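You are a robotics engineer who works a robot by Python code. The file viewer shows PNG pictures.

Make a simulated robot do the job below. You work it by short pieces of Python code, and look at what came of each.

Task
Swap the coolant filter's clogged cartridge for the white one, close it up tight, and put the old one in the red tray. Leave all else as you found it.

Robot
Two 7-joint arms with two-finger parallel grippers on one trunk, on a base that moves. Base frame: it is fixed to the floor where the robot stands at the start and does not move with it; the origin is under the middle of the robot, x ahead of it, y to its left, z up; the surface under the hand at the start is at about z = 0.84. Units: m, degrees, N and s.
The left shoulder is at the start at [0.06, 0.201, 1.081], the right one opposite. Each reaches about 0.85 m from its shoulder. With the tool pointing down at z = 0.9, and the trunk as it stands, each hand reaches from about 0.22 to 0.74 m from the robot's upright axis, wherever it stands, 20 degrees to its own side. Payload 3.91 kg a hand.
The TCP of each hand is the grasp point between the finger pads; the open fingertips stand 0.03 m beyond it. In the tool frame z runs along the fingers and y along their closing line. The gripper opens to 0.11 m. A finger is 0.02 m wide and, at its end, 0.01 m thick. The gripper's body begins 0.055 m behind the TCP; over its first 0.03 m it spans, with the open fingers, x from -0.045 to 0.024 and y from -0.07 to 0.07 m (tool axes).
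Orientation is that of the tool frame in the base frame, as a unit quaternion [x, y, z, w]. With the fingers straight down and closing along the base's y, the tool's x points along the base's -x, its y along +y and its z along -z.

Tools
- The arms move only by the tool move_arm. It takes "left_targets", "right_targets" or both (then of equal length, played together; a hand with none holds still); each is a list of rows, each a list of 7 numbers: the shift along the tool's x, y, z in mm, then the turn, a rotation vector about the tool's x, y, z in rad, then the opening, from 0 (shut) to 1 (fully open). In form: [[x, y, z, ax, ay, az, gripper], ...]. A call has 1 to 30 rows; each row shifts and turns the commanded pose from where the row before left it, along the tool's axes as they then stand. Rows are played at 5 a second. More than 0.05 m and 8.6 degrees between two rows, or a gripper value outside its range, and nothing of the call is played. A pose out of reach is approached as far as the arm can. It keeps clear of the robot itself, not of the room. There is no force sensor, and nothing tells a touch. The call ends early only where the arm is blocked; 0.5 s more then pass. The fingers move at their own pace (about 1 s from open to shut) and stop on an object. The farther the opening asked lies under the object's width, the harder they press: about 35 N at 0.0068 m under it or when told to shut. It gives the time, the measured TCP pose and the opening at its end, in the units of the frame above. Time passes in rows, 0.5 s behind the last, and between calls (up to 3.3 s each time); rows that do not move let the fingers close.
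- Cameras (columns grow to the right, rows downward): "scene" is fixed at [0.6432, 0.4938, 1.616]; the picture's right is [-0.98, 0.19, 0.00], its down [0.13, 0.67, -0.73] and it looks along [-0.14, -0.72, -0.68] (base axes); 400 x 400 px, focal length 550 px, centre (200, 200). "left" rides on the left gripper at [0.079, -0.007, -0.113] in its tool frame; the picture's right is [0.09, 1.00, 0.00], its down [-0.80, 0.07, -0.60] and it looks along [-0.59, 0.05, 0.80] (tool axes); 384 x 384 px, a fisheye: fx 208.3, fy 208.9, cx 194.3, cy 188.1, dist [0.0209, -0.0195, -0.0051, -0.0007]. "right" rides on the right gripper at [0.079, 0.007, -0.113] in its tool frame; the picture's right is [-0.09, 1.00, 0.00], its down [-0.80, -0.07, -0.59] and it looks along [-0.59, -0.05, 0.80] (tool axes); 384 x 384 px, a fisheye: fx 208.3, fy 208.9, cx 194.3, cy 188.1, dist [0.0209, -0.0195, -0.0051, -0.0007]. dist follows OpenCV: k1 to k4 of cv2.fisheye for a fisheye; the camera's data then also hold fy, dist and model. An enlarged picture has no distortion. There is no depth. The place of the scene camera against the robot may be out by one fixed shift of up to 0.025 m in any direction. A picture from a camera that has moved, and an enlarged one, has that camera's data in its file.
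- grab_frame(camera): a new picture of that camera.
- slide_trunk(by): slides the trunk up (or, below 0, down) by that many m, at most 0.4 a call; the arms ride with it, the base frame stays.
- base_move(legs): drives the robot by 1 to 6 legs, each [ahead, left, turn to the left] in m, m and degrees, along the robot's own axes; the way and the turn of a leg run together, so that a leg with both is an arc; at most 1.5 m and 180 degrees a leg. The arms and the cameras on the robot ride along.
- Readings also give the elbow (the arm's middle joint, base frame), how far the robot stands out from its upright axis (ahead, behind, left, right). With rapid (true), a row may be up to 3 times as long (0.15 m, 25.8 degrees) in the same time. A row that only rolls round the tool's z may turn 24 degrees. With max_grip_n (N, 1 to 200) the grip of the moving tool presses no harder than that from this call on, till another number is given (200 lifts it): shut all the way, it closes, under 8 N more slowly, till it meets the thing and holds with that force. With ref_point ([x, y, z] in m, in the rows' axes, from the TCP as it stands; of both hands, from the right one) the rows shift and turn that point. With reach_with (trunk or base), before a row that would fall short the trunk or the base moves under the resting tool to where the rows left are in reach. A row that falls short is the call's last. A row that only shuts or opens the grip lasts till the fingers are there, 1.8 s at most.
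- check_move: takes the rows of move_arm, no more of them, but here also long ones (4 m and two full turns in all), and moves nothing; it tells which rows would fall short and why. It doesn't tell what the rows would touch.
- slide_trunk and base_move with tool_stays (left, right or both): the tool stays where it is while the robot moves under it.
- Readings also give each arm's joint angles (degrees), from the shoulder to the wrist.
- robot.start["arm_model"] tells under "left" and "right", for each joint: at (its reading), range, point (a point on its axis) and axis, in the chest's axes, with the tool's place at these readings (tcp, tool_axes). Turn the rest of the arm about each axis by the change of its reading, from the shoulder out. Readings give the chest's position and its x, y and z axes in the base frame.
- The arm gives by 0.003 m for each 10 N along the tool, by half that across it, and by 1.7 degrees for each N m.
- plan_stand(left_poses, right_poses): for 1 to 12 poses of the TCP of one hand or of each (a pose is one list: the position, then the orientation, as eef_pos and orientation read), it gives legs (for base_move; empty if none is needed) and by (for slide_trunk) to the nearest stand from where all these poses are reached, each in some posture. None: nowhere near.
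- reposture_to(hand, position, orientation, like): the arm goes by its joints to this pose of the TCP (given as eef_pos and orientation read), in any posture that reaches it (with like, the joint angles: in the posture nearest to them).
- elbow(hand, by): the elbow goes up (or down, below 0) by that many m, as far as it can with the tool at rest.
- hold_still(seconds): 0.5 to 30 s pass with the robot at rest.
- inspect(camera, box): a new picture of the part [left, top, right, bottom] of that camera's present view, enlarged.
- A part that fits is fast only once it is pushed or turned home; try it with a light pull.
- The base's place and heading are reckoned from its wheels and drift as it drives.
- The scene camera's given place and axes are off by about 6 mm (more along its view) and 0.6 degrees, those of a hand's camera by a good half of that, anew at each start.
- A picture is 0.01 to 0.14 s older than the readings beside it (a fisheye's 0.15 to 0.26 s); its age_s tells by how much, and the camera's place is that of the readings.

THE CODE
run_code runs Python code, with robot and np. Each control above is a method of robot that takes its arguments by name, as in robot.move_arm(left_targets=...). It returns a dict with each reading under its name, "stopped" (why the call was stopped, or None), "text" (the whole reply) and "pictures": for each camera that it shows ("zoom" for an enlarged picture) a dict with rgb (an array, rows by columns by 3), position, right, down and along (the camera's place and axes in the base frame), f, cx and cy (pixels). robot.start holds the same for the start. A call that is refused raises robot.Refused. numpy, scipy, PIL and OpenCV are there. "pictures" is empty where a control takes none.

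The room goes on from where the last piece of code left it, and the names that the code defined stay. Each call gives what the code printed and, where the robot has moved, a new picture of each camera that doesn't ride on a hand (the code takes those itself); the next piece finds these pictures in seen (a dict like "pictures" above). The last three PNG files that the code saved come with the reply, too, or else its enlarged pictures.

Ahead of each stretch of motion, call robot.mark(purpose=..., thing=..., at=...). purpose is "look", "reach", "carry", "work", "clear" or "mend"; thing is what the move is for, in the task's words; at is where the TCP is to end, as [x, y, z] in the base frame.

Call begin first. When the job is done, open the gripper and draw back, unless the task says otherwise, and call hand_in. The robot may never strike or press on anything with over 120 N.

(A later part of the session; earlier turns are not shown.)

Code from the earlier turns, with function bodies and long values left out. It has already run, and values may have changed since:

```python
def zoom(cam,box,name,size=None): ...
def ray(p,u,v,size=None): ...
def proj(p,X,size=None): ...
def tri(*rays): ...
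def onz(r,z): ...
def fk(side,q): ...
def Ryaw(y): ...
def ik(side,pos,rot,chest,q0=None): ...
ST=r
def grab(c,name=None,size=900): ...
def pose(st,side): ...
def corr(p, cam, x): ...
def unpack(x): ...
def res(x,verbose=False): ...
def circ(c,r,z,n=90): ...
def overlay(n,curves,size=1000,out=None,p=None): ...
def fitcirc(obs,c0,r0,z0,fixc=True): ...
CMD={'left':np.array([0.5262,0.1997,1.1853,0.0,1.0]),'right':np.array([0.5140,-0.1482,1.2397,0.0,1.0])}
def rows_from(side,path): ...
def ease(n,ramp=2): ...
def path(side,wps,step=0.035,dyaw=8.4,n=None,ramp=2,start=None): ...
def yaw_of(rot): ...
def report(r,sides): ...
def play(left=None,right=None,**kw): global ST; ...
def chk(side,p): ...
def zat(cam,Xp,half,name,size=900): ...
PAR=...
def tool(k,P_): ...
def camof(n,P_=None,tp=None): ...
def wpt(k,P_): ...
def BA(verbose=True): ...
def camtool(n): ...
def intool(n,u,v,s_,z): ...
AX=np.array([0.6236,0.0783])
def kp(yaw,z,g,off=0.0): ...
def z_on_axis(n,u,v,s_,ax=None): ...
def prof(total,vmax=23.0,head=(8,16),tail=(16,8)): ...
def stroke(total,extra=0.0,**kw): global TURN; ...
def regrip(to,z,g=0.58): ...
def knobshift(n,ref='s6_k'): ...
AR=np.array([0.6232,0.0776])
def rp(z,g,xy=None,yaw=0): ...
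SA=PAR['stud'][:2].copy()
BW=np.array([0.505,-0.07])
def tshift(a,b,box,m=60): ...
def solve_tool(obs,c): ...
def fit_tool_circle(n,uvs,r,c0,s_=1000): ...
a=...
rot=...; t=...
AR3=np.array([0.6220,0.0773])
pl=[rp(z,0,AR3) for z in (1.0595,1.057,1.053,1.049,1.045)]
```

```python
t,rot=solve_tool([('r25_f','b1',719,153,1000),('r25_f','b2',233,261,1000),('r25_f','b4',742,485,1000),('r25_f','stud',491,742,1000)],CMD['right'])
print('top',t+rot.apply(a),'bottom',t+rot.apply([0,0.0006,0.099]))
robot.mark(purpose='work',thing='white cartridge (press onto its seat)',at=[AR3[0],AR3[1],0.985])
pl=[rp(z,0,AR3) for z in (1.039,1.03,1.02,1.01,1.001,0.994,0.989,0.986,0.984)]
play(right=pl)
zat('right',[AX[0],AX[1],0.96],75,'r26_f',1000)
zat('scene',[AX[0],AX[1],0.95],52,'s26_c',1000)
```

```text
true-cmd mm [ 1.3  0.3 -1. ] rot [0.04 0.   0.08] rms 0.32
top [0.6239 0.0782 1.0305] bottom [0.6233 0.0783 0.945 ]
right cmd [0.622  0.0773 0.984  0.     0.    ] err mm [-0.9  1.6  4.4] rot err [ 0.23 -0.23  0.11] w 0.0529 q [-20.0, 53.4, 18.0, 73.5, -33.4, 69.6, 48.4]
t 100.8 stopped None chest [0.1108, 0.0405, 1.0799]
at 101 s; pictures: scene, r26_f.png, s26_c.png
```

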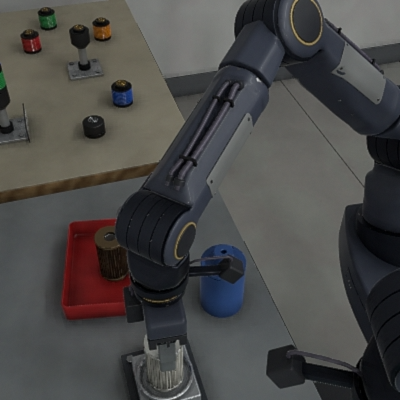

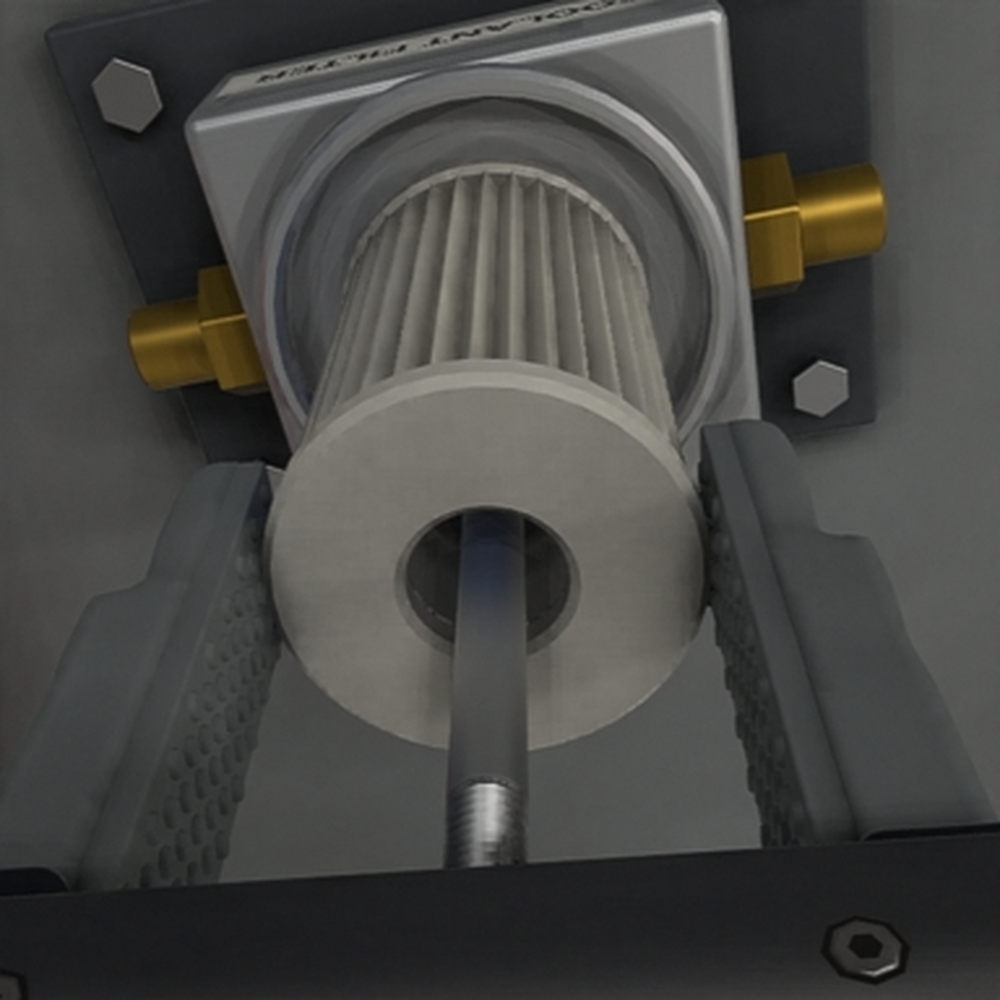

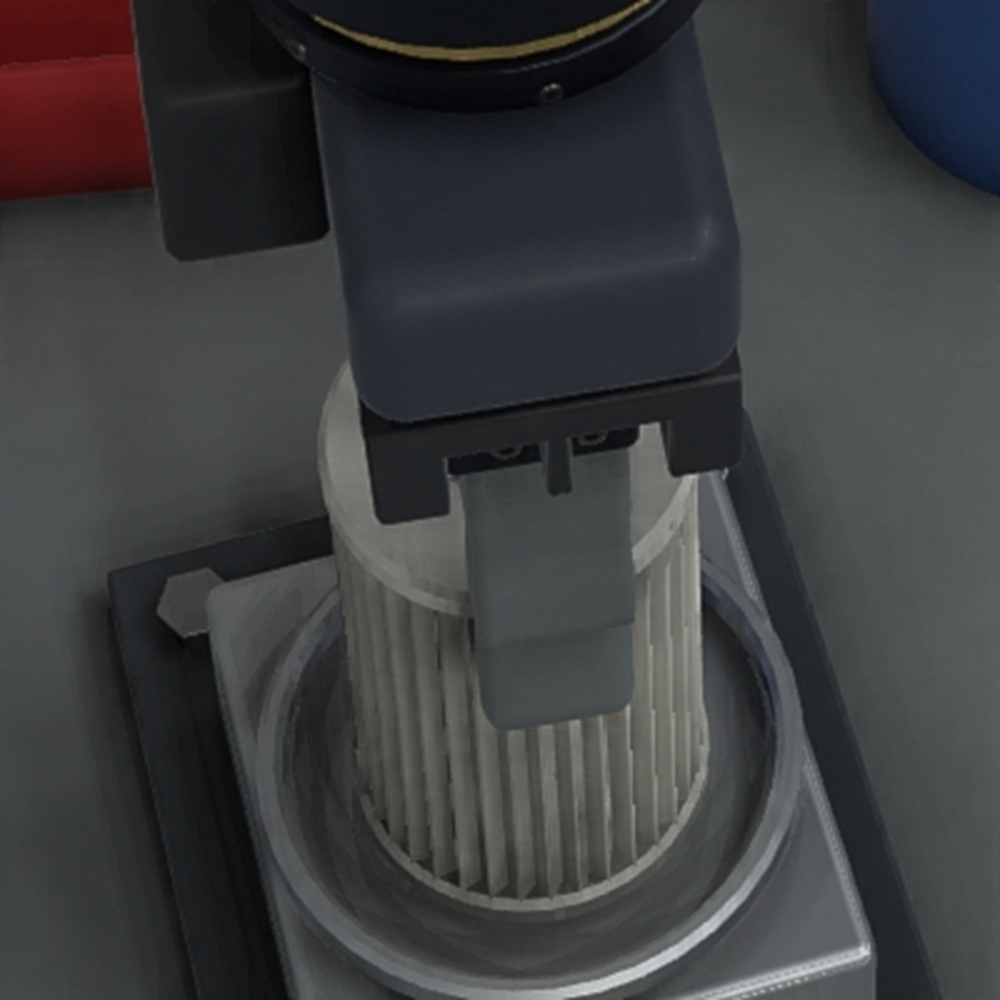

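```python
robot.mark(purpose='clear',thing='white cartridge',at=[AR3[0],AR3[1],1.07])
pl=[rp(0.988,0,AR3),rp(0.988,0.72,AR3)]+[rp(z,g,AR3) for z,g in ((1.0,0.74),(1.022,0.78),(1.048,0.82),(1.068,0.86))]
play(right=pl)
robot.mark(purpose='reach',thing='bowl of the coolant filter',at=[BW[0],BW[1],0.946])
pl=path('right',[[0.595,0.045,1.085,0,0.9],[0.53,-0.04,1.055,0,0.95],rp(0.995,0.95,BW)],step=0.035,ramp=1)
print(np.array(pl)[:,:3])
play(right=pl)
zat('right',[BW[0],BW[1],0.93],70,'r27_b',1000)
zat('scene',[BW[0],BW[1],0.88],52,'s27_b',1000)
zat('scene',[AX[0],AX[1],0.97],60,'s27_c',1000)
```

```text
right cmd [0.622  0.0773 1.068  0.     0.86  ] err mm [-0.7 -1.   1.8] rot err [0.   0.11 0.  ] w 0.0943 q [-22.7, 48.8, 18.9, 66.2, -30.3, 81.2, 45.6]
t 102.9 stopped None chest [0.111, 0.0404, 1.0797]
[[ 0.6107  0.064   1.0781]
 [ 0.588   0.0361  1.0845]
 [ 0.564   0.0046  1.0776]
 [ 0.5414 -0.0254  1.0646]
 [ 0.524  -0.0474  1.0471]
 [ 0.5104 -0.0638  1.0148]
 [ 0.505  -0.07    0.995 ]]
right cmd [ 0.505 -0.07   0.995  0.     0.95 ] err mm [-0.7  0.9  4. ] rot err [ 0.11 -0.11  0.23] w 0.1041 q [-7.0, 25.3, 17.4, 111.7, -31.2, 56.5, 43.5]
t 105.3 stopped None chest [0.1116, 0.0405, 1.082]
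at 105 s; pictures: scene, r27_b.png, s27_b.png, s27_c.png
```

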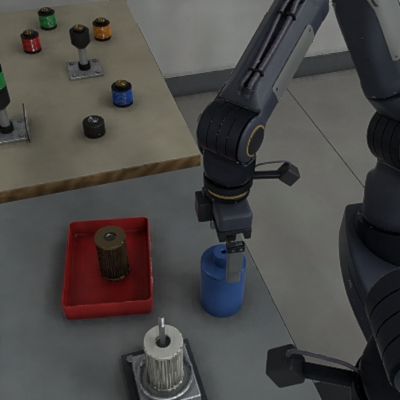

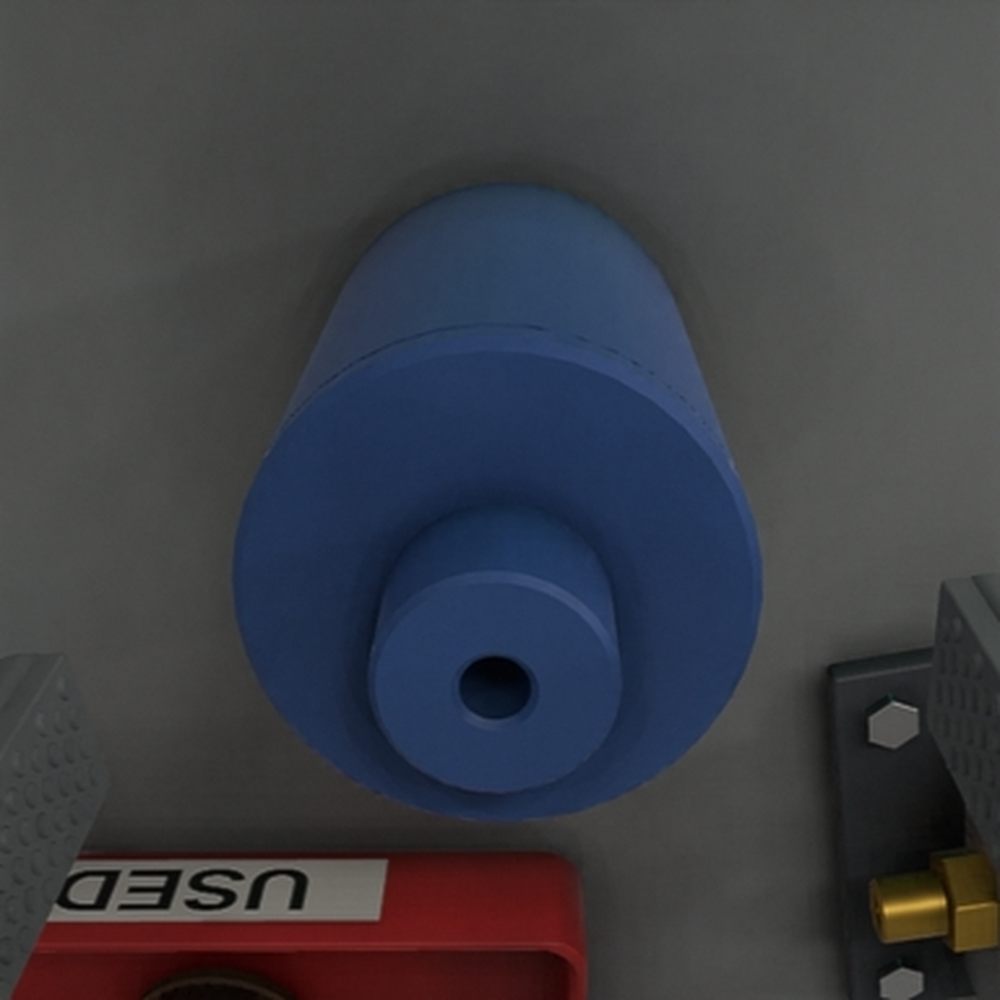

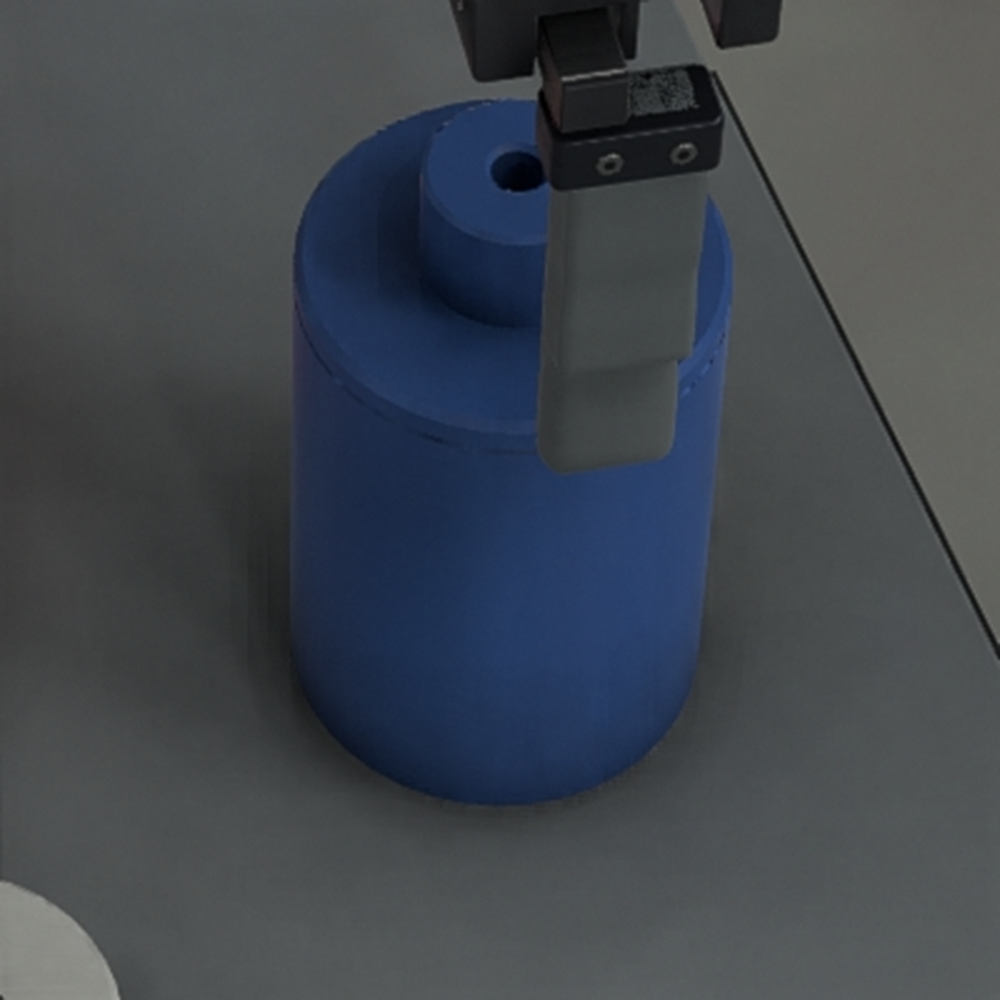

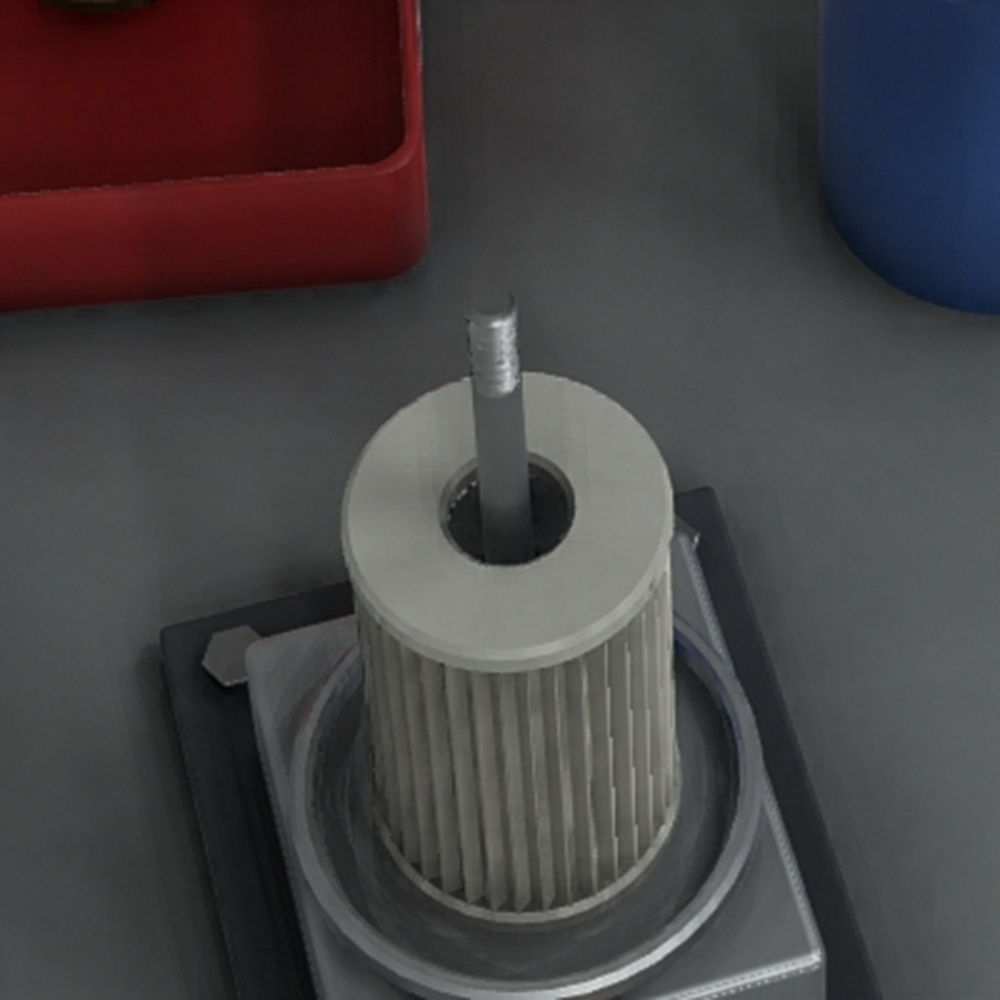

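```python
print(fit_tool_circle('r27_b',[(369,690),(622,690),(495,793),(495,571),(405,762),(585,765),(410,603),(585,605)],0.0165,[0,0,0.03]))
print(fit_tool_circle('r13_f',[(356,730),(648,725),(500,625),(400,660),(600,655),(400,815),(600,818)],0.0165,[0,0,-0.02]))
for z in (0.028,0.030,0.032): print(z,intool('r27_b',495,690,1000,z))
o,d=ray(camof('s27_b'),613,467,1000);y=-0.0705+0.052+0.009;print(o+d*(y-o[1])/d[1])
```

```text
(array([-0.0023, -0.0014,  0.0334]), array([ 0.04, -0.08, -0.28,  0.15,  0.25,  0.13, -0.28,  0.05]))
(array([-0.0051,  0.0001, -0.0154]), array([ 0.07,  0.07,  0.14, -0.3 ,  0.04,  0.14, -0.17]))
0.028 [ 0.0008 -0.001   0.028 ]
0.03 [-0.0004 -0.0012  0.03  ]
0.032 [-0.0015 -0.0014  0.032 ]
[ 0.5039 -0.0095  0.9636]
at 105 s; pictures: none, as the robot has not moved
```

```python
BW2=np.array([0.5043,-0.0712]);ZS=0.946
robot.mark(purpose='reach',thing='bowl of the coolant filter',at=[BW2[0],BW2[1],ZS])
r=play(right=[rp(0.983,0.93,BW2),rp(0.965,0.9,BW2),rp(0.952,0.86,BW2),rp(ZS,0.84,BW2),rp(ZS,0,BW2)],max_grip_n=200)
zat('right',[BW[0],BW[1],0.92],80,'r28_f',1000)
if 0.070<r['right_width']<0.076:
    AR4=np.array([0.6220,0.0775])
    robot.mark(purpose='carry',thing='bowl of the coolant filter',at=[AR4[0],AR4[1],0.994])
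    pl=[rp(0.952,0,BW2),rp(0.968,0,BW2)]
    pl+=path('right',[[0.515,-0.058,1.07,0,0],[0.565,0.005,1.162,0,0],rp(1.165,0,AR4)],step=0.035,ramp=2,start=pl[-1])
    print(np.array(pl)[:,:3]);chk('right',pl)
    play(right=pl)
    zat('right',[AX[0],AX[1],1.02],80,'r29_f',1000)
    zat('scene',[AX[0],AX[1],1.10],60,'s29_b',1000)
```

```text
right cmd [ 0.5043 -0.0712  0.946   0.      0.    ] err mm [-0.6  0.6  0.2] rot err [0.   0.23 0.23] w 0.0733 q [-5.5, 31.2, 15.7, 114.7, -37.0, 48.7, 47.5]
t 107.7 stopped None chest [0.1115, 0.0407, 1.0819]
[[ 0.5043 -0.0712  0.952 ]
 [ 0.5043 -0.0712  0.968 ]
 [ 0.5045 -0.071   0.9808]
 [ 0.5059 -0.0692  1.0055]
 [ 0.51   -0.0642  1.0404]
 [ 0.5154 -0.0575  1.0722]
 [ 0.5253 -0.0451  1.106 ]
 [ 0.5405 -0.026   1.1385]
 [ 0.5581 -0.0037  1.1593]
 [ 0.5765  0.0196  1.1632]
 [ 0.598   0.0469  1.1645]
 [ 0.6138  0.067   1.1649]
 [ 0.622   0.0775  1.165 ]]
every row is in reach
right cmd [0.622  0.0775 1.165  0.     0.    ] err mm [1.  1.  0.2] rot err [0.   0.34 0.23] w 0.0733 q [-26.2, 47.8, 21.9, 51.0, -30.6, 97.5, 42.9]
t 111.4 stopped None chest [0.1111, 0.0417, 1.0804]
at 111 s; pictures: scene, r28_f.png, r29_f.png, s29_b.png
```

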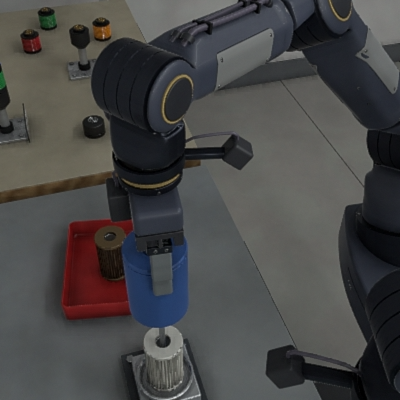

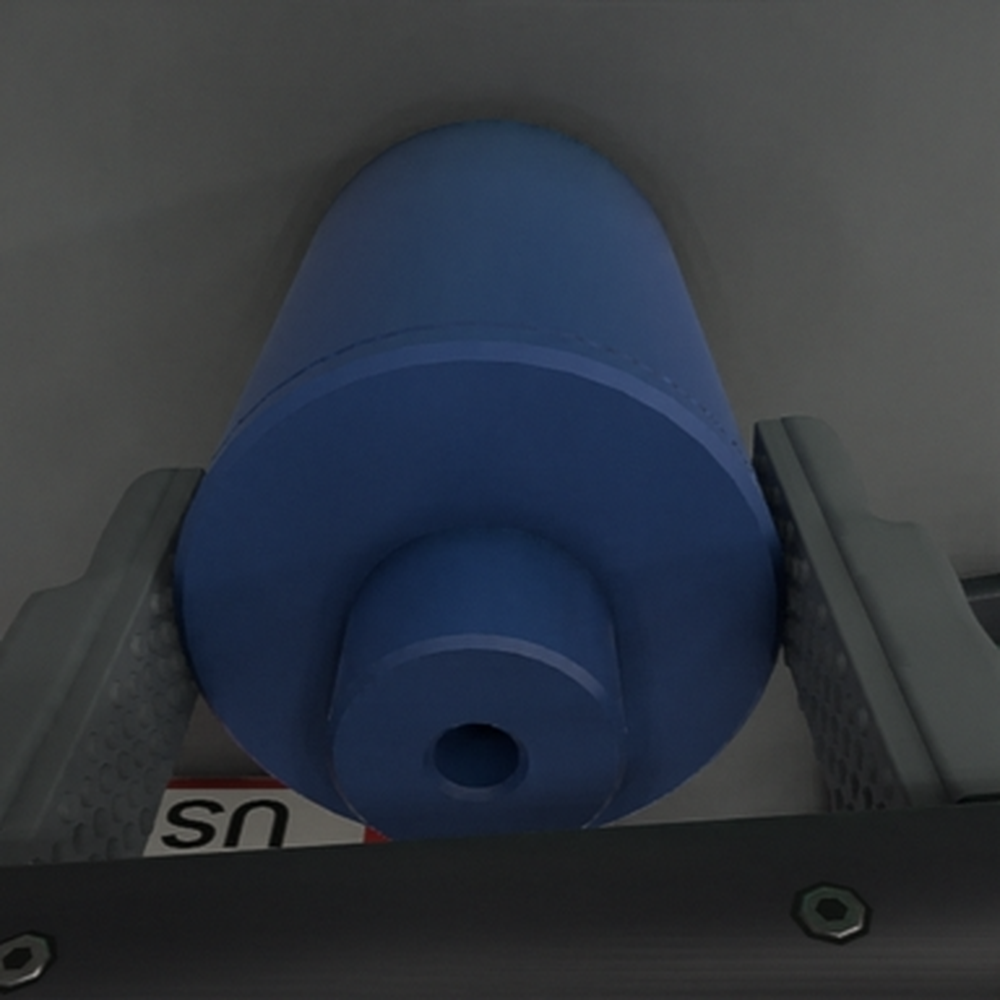

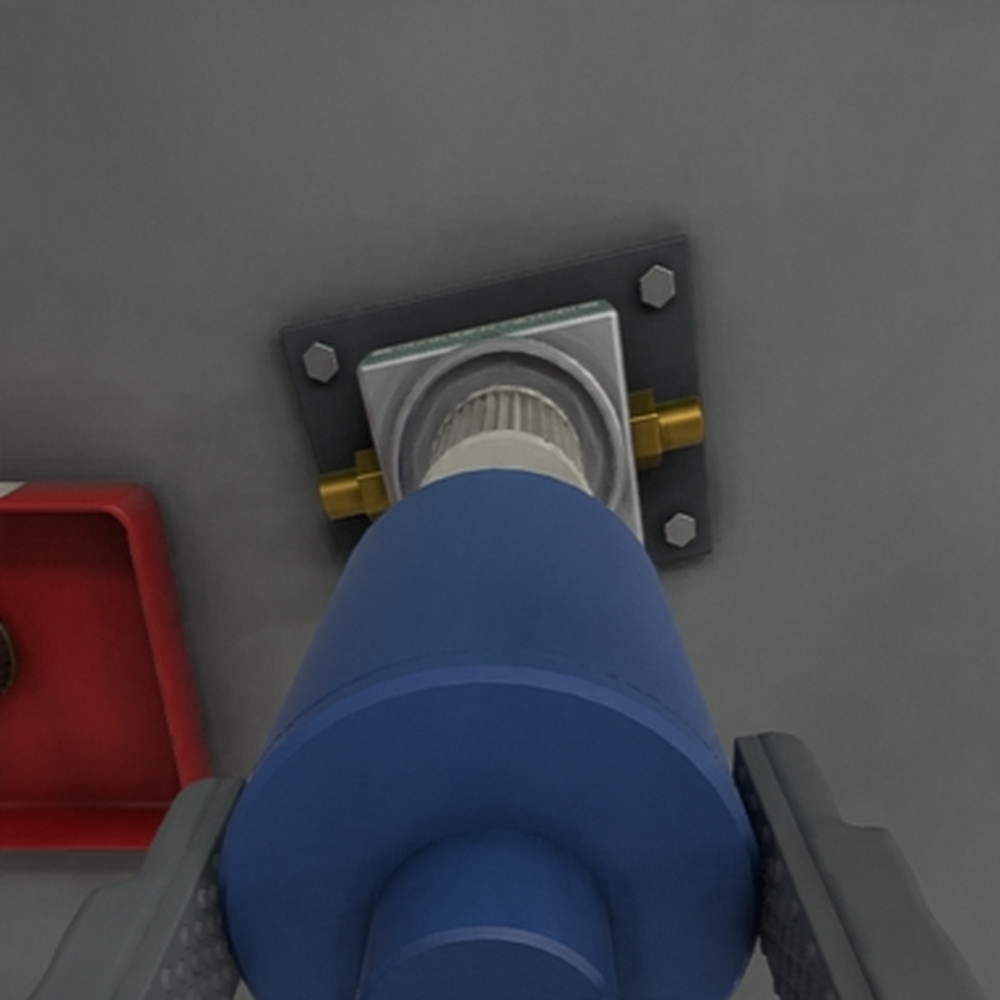

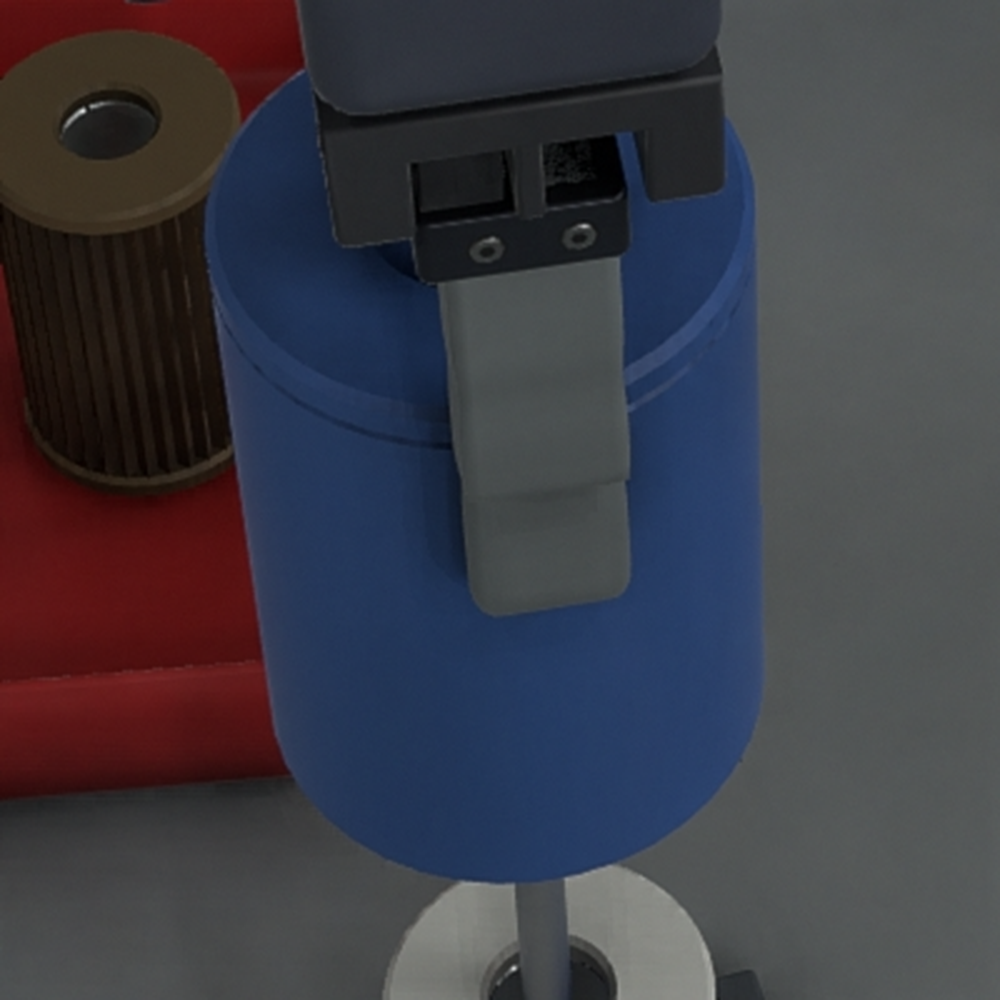

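```python
t,rot=solve_tool([('r29_f','b1',657,287,1000),('r29_f','b2',321,362,1000),('r29_f','b4',680,530,1000)],CMD['right'])
HB=intool('r28_f',477,760,1000,-0.0225);print(HB,intool('r28_f',477,760,1000,-0.0205))
print('hole',t+rot.apply(HB),PAR['stud'])
AR4=np.array([0.6212,0.0772])
pl=[rp(z,0,AR4) for z in (1.157,1.142,1.122,1.10,1.08,1.064,1.054,1.05)]
play(right=pl)
zat('right',[AX[0],AX[1],0.98],100,'r30_f',1200)
zat('scene',[AX[0],AX[1],0.98],60,'s30_b',1000)
```

```text
true-cmd mm [ 2.1 -0.3 -1.8] rot [-0.04  0.02  0.18] rms 0.67
[-0.0011  0.0002 -0.0225] [-0.0029 -0.0001 -0.0205]
hole [0.6252 0.0774 1.1857] [0.6237 0.0779 1.0326]
right cmd [0.6212 0.0772 1.05   0.     0.    ] err mm [-2.6 -0.8 -0.9] rot err [0.   0.34 0.23] w 0.0733 q [-21.6, 49.6, 19.6, 68.8, -31.4, 78.4, 46.7]
t 113.3 stopped None chest [0.1111, 0.0417, 1.0804]
at 113 s; pictures: scene, r30_f.png, s30_b.png
```

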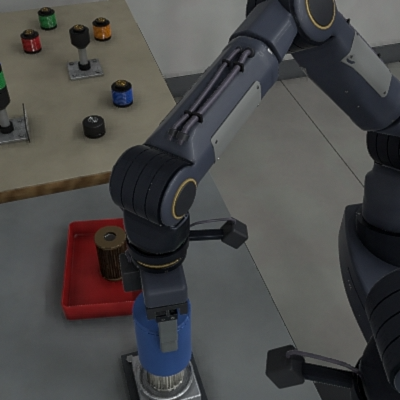

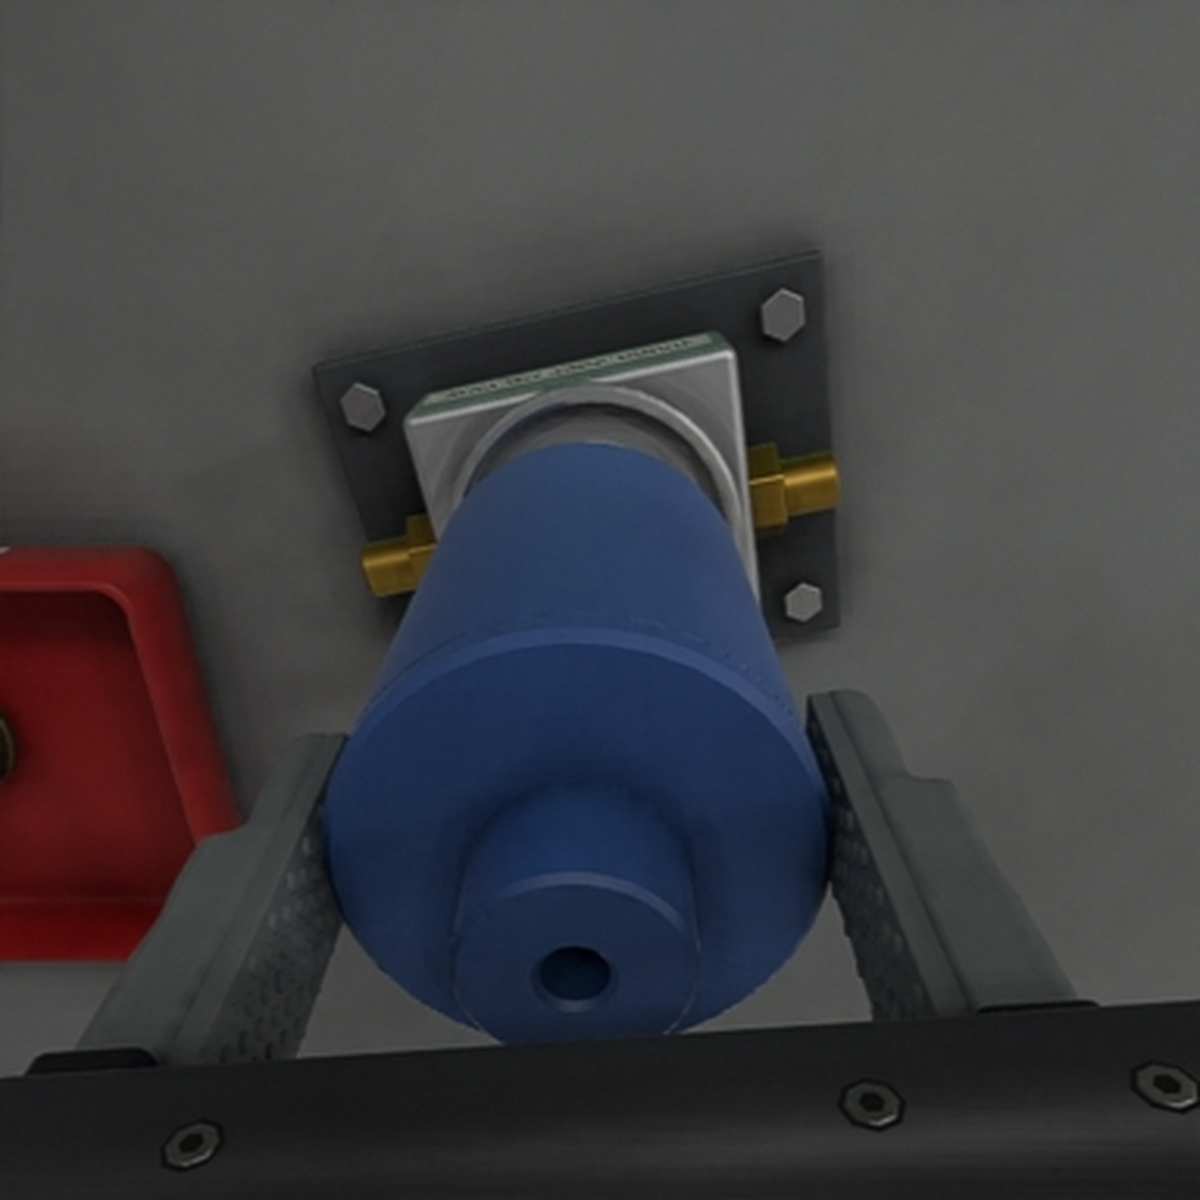

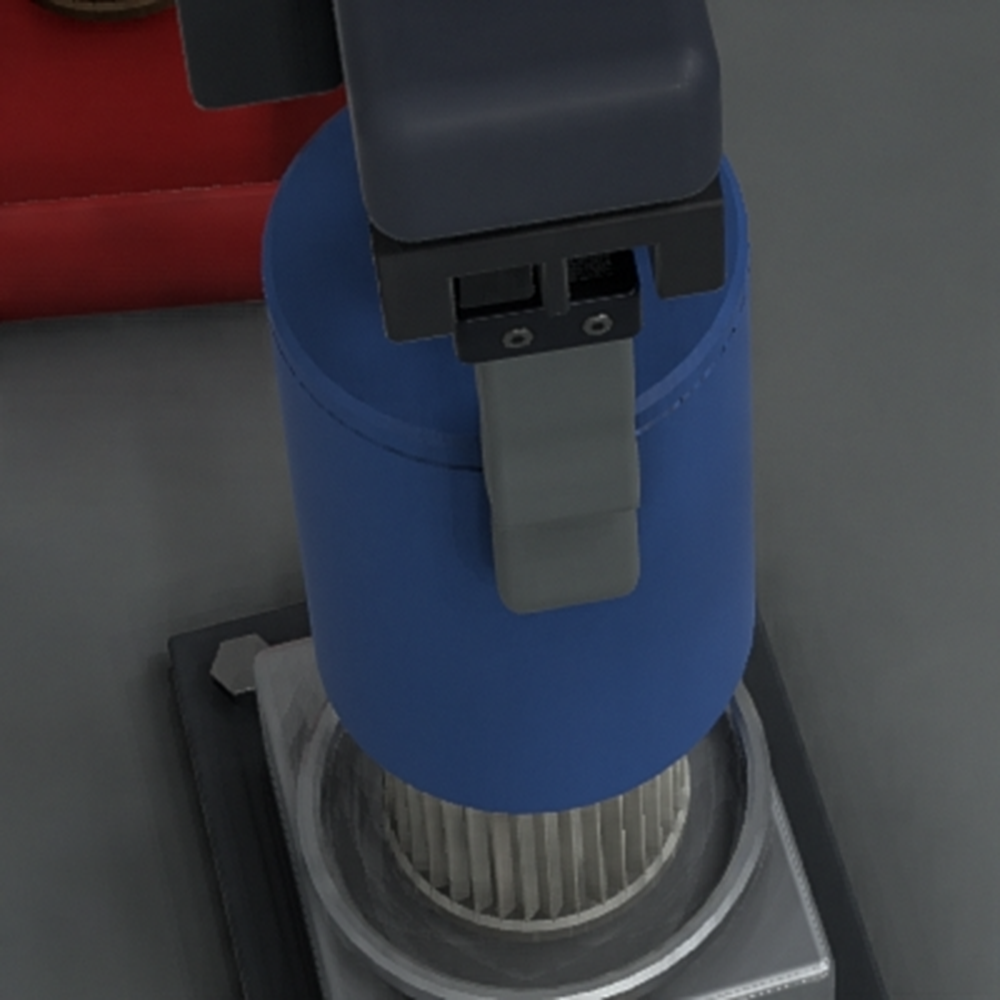

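```python
t,rot=solve_tool([('r30_f','b1',783,315,1200),('r30_f','b2',363,407,1200),('r30_f','b4',803,603,1200)],CMD['right'])
for z in (-0.0215,-0.0225): print('hole',t+rot.apply(intool('r30_f',575,978,1200,z)),PAR['stud'])
# reference: seated bowl at first grip
t0,rot0=solve_tool([('r11_f','b4',852,184,1000),('r11_f',np.r_[PAR['stud'][:2],1.0135],486,625,1000)],rp(0.994,0,AR))
print('top',fitcirc([('s30_b',1000,[(263,262),(749,230),(285,175),(320,132),(735,178)])],SA,0.036,1.04))
print('bottom',fitcirc([('s30_b',1000,[(318,665),(753,640),(537,813),(400,778),(670,770)])],SA,0.036,0.94))
```

```text
true-cmd mm [-0.2 -0.6 -1.5] rot [-0.05  0.04  0.16] rms 0.71
hole [0.6231 0.0767 1.07  ] [0.6237 0.0779 1.0326]
hole [0.6222 0.0768 1.071 ] [0.6237 0.0779 1.0326]
true-cmd mm [-0.9 -0.3 -1.1] rot [ 0.12 -0.09 -0.01] rms 0.47
top (array([0.0374, 1.044 ]), array([-2.4,  1.2, -0.6, -0. ,  1.8]))
bottom (array([0.0364, 0.9463]), array([-2.2,  2.3, -0.2, -1.5,  1.6]))
at 113 s; pictures: none, as the robot has not moved
```

```python
AR4=np.array([0.6229,0.0782])
pl=[rp(z,0,AR4) for z in (1.049,1.046,1.042,1.038,1.034,1.03)]
play(right=pl)
zat('right',[AX[0],AX[1],0.98],100,'r31_f',1200)
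zat('scene',[AX[0],AX[1],0.98],60,'s31_b',1000)
```

```text
right cmd [0.6229 0.0782 1.03   0.     0.    ] err mm [-1.   1.2 -1. ] rot err [-0.11  0.46  0.11] w 0.0733 q [-20.2, 51.3, 20.7, 70.0, -33.2, 76.2, 47.7]
t 114.7 stopped None chest [0.1123, 0.0403, 1.0807]
at 115 s; pictures: scene, r31_f.png, s31_b.png
```

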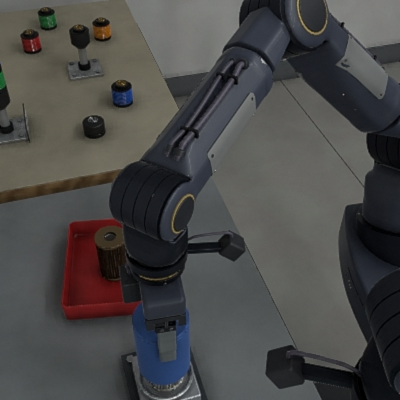

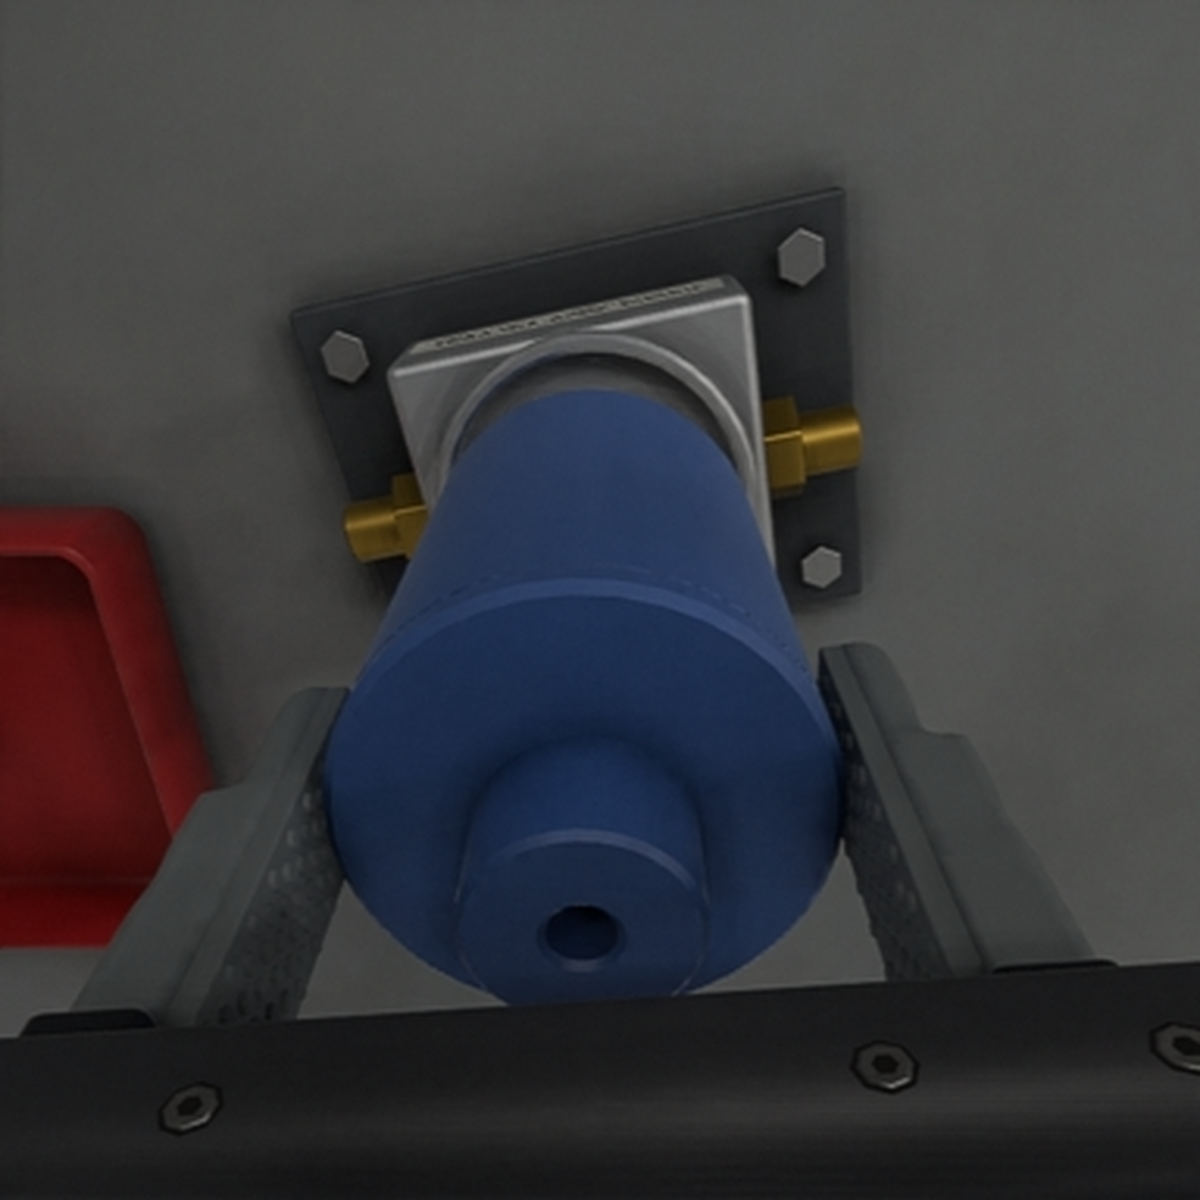

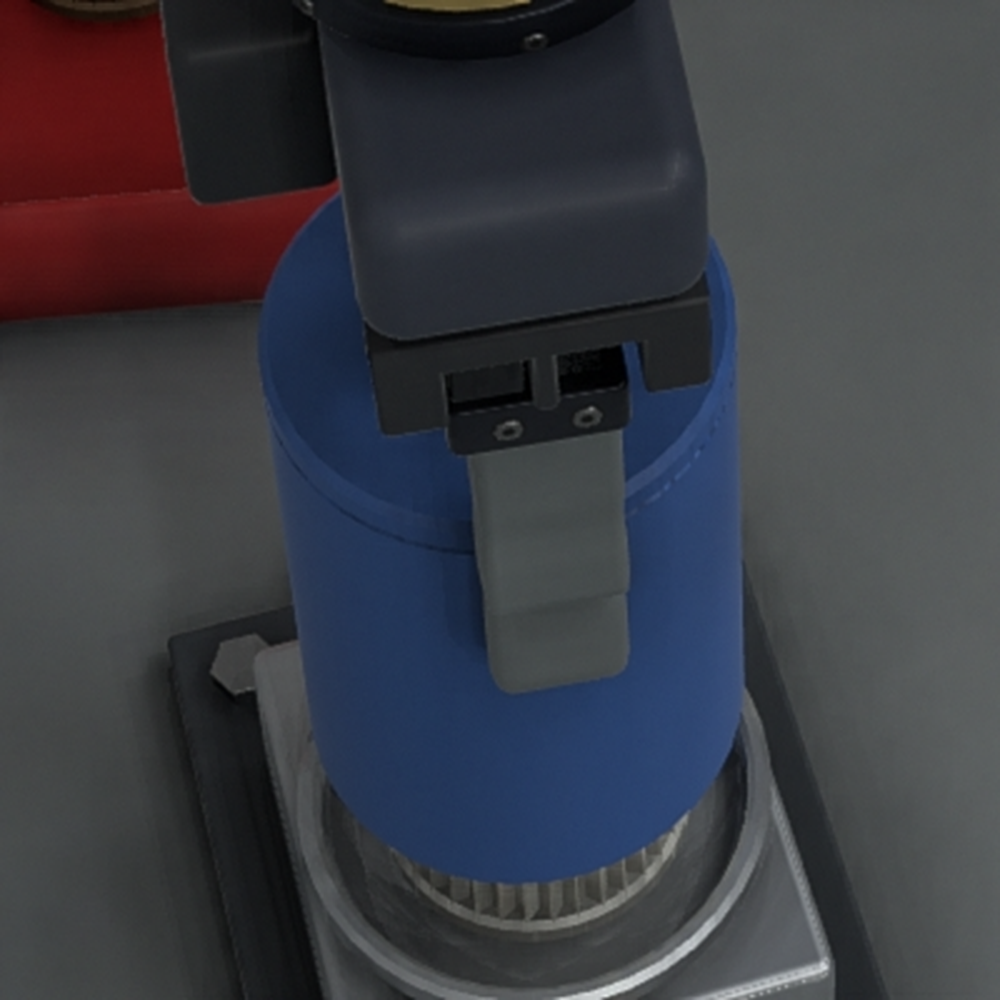

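```python
t,rot=solve_tool([('r31_f','b1',802,257,1200),('r31_f','b2',345,357,1200),('r31_f','b4',821,567,1200)],CMD['right'])
print('hole',t+rot.apply(intool('r31_f',582,937,1200,-0.0215)),PAR['stud'])
print('top',fitcirc([('s31_b',1000,[(259,355),(737,325),(285,255),(325,208),(722,265)])],SA,0.036,1.02))
print('bottom',fitcirc([('s31_b',1000,[(314,740),(745,712),(535,884),(400,853),(665,840)])],SA,0.036,0.92))
robot.mark(purpose='carry',thing='bowl of the coolant filter',at=[AR4[0],AR4[1],0.991])
pl=[rp(z,0,AR4) for z in (1.024,1.016,1.009,1.003,0.999,0.996,0.993,0.990)]
play(right=pl)
zat('right',[AX[0],AX[1],0.96],100,'r32_f',1200)
zat('scene',[AX[0],AX[1],0.95],52,'s32_b',1000)
```

```text
true-cmd mm [ 0.4 -0.6  0.3] rot [-0.03  0.01  0.18] rms 0.63
hole [0.6254 0.0777 1.0518] [0.6237 0.0779 1.0326]
top (array([0.0364, 1.0271]), array([ 0.4, -0.1,  0.3, -0. , -0.6]))
bottom (array([0.0369, 0.925 ]), array([-0.4,  0.4, -0.2, -0.3,  0.6]))
right cmd [0.6229 0.0782 0.99   0.     0.    ] err mm [-1.2  0.8  1.4] rot err [0.   0.34 0.11] w 0.0733 q [-19.4, 53.6, 19.4, 73.0, -34.2, 70.9, 48.7]
t 116.5 stopped None chest [0.1122, 0.0405, 1.0808]
at 117 s; pictures: scene, r32_f.png, s32_b.png
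```

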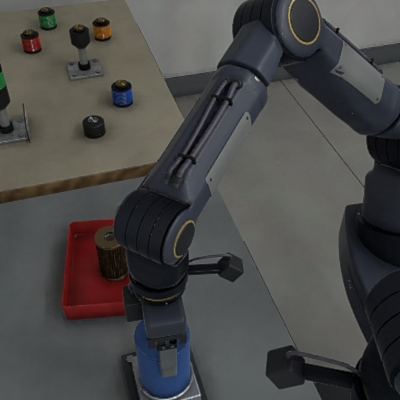

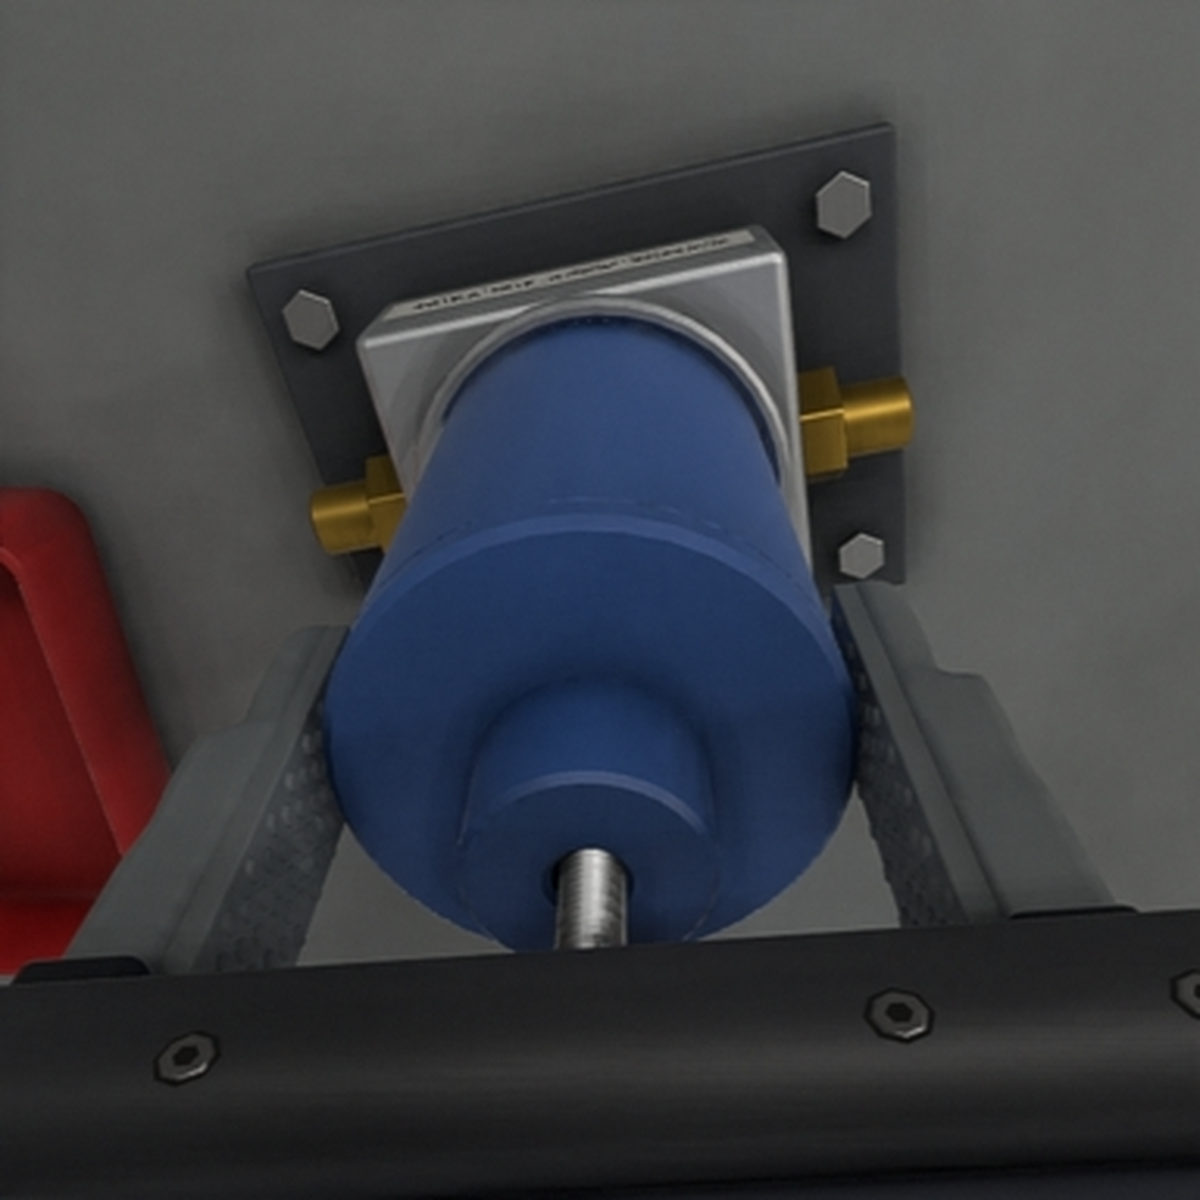

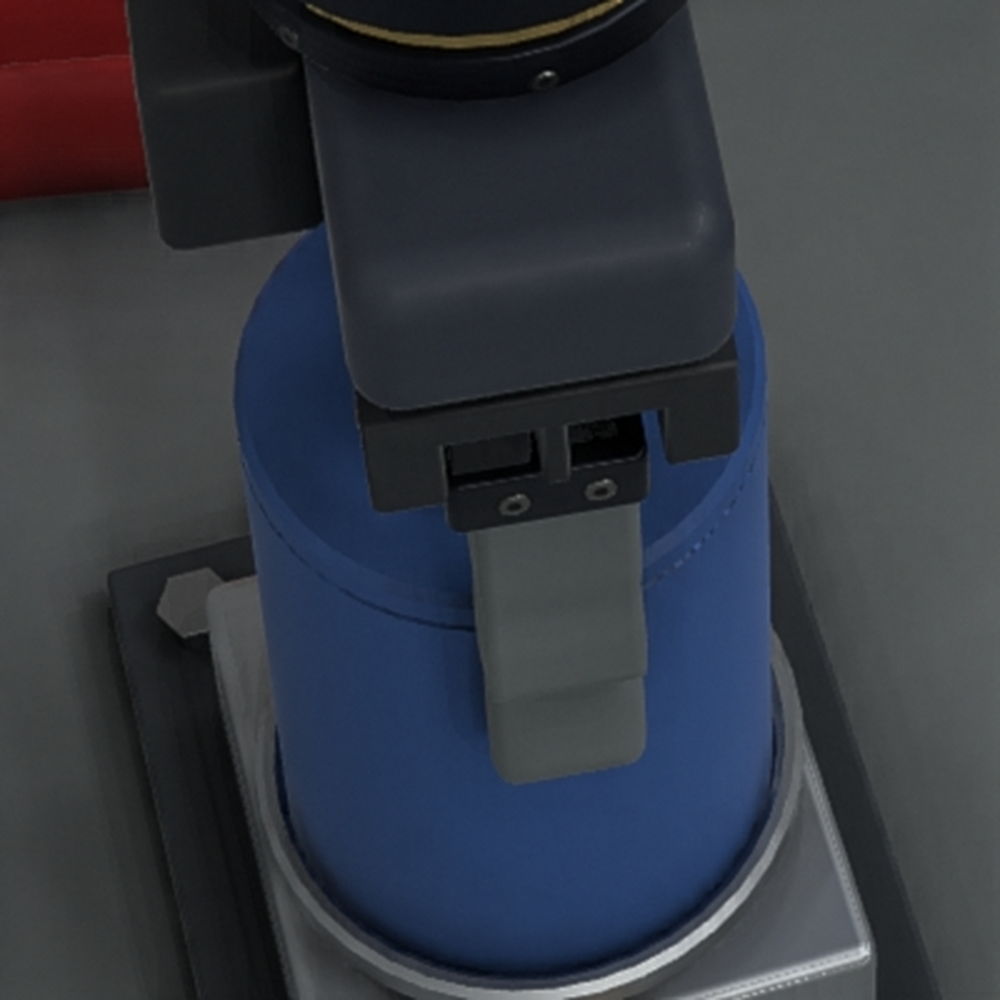

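```python
RH=np.array([0.514,-0.155,1.20,0,1.0])
robot.mark(purpose='clear',thing='bowl of the coolant filter',at=list(RH[:3]))
pl=[rp(0.991,0.92,AR4)]
pl=[rp(0.990,0.92,AR4),rp(1.002,0.94,AR4),rp(1.025,0.97,AR4),rp(1.055,1,AR4)]
pl+=path('right',[[0.61,0.055,1.10,0,1],RH],step=0.04,ramp=1,start=pl[-1])
print(np.array(pl)[:,:3])
play(right=pl)
zat('scene',[AX[0],AX[1],1.03],34,'s33_k',1000)
print(tshift('s9_k','s33_k',(330,650,720,920)))
report(ST,['left'])
zat('left',CMD['left'][:3]-[0,0,0.01],50,'l33_k',1000)
print(intool('l8_k',508,601,1000,0.0098),intool('l9_k',508,531,1000,0.0098))
```

```text
[[ 0.6229  0.0782  0.99  ]
 [ 0.6229  0.0782  1.002 ]
 [ 0.6229  0.0782  1.025 ]
 [ 0.6229  0.0782  1.055 ]
 [ 0.6186  0.0707  1.0732]
 [ 0.6086  0.0524  1.1028]
 [ 0.5972  0.0299  1.125 ]
 [ 0.5847  0.0042  1.1461]
 [ 0.5712 -0.0248  1.165 ]
 [ 0.5565 -0.0573  1.1807]
 [ 0.5405 -0.0935  1.1924]
 [ 0.5232 -0.1335  1.1989]
 [ 0.514  -0.155   1.2   ]]
right cmd [ 0.514 -0.155  1.2    0.     1.   ] err mm [-0.2  2.7  2.5] rot err [-0.11  0.11  0.23] w 0.1098 q [-1.8, 9.4, 20.4, 86.6, -21.9, 92.4, 22.7]
t 120.7 stopped None chest [0.1114, 0.041, 1.0805]
(-3, -3, 0.96)
left cmd [  0.47   0.32   1.11 150.     0.  ] err mm [-3.2  1.1 -2.1] rot err [-0.05  0.25  0.2 ] w 0.0439 q [-66.5, -0.7, -64.7, 107.4, -21.5, 74.7, 157.8]
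t 120.7 stopped None chest [0.1114, 0.041, 1.0805]
[-0.0003 -0.0006  0.0098] [-0.0004 -0.0005  0.0098]
at 121 s; pictures: scene, s33_k.png, l33_k.png
```

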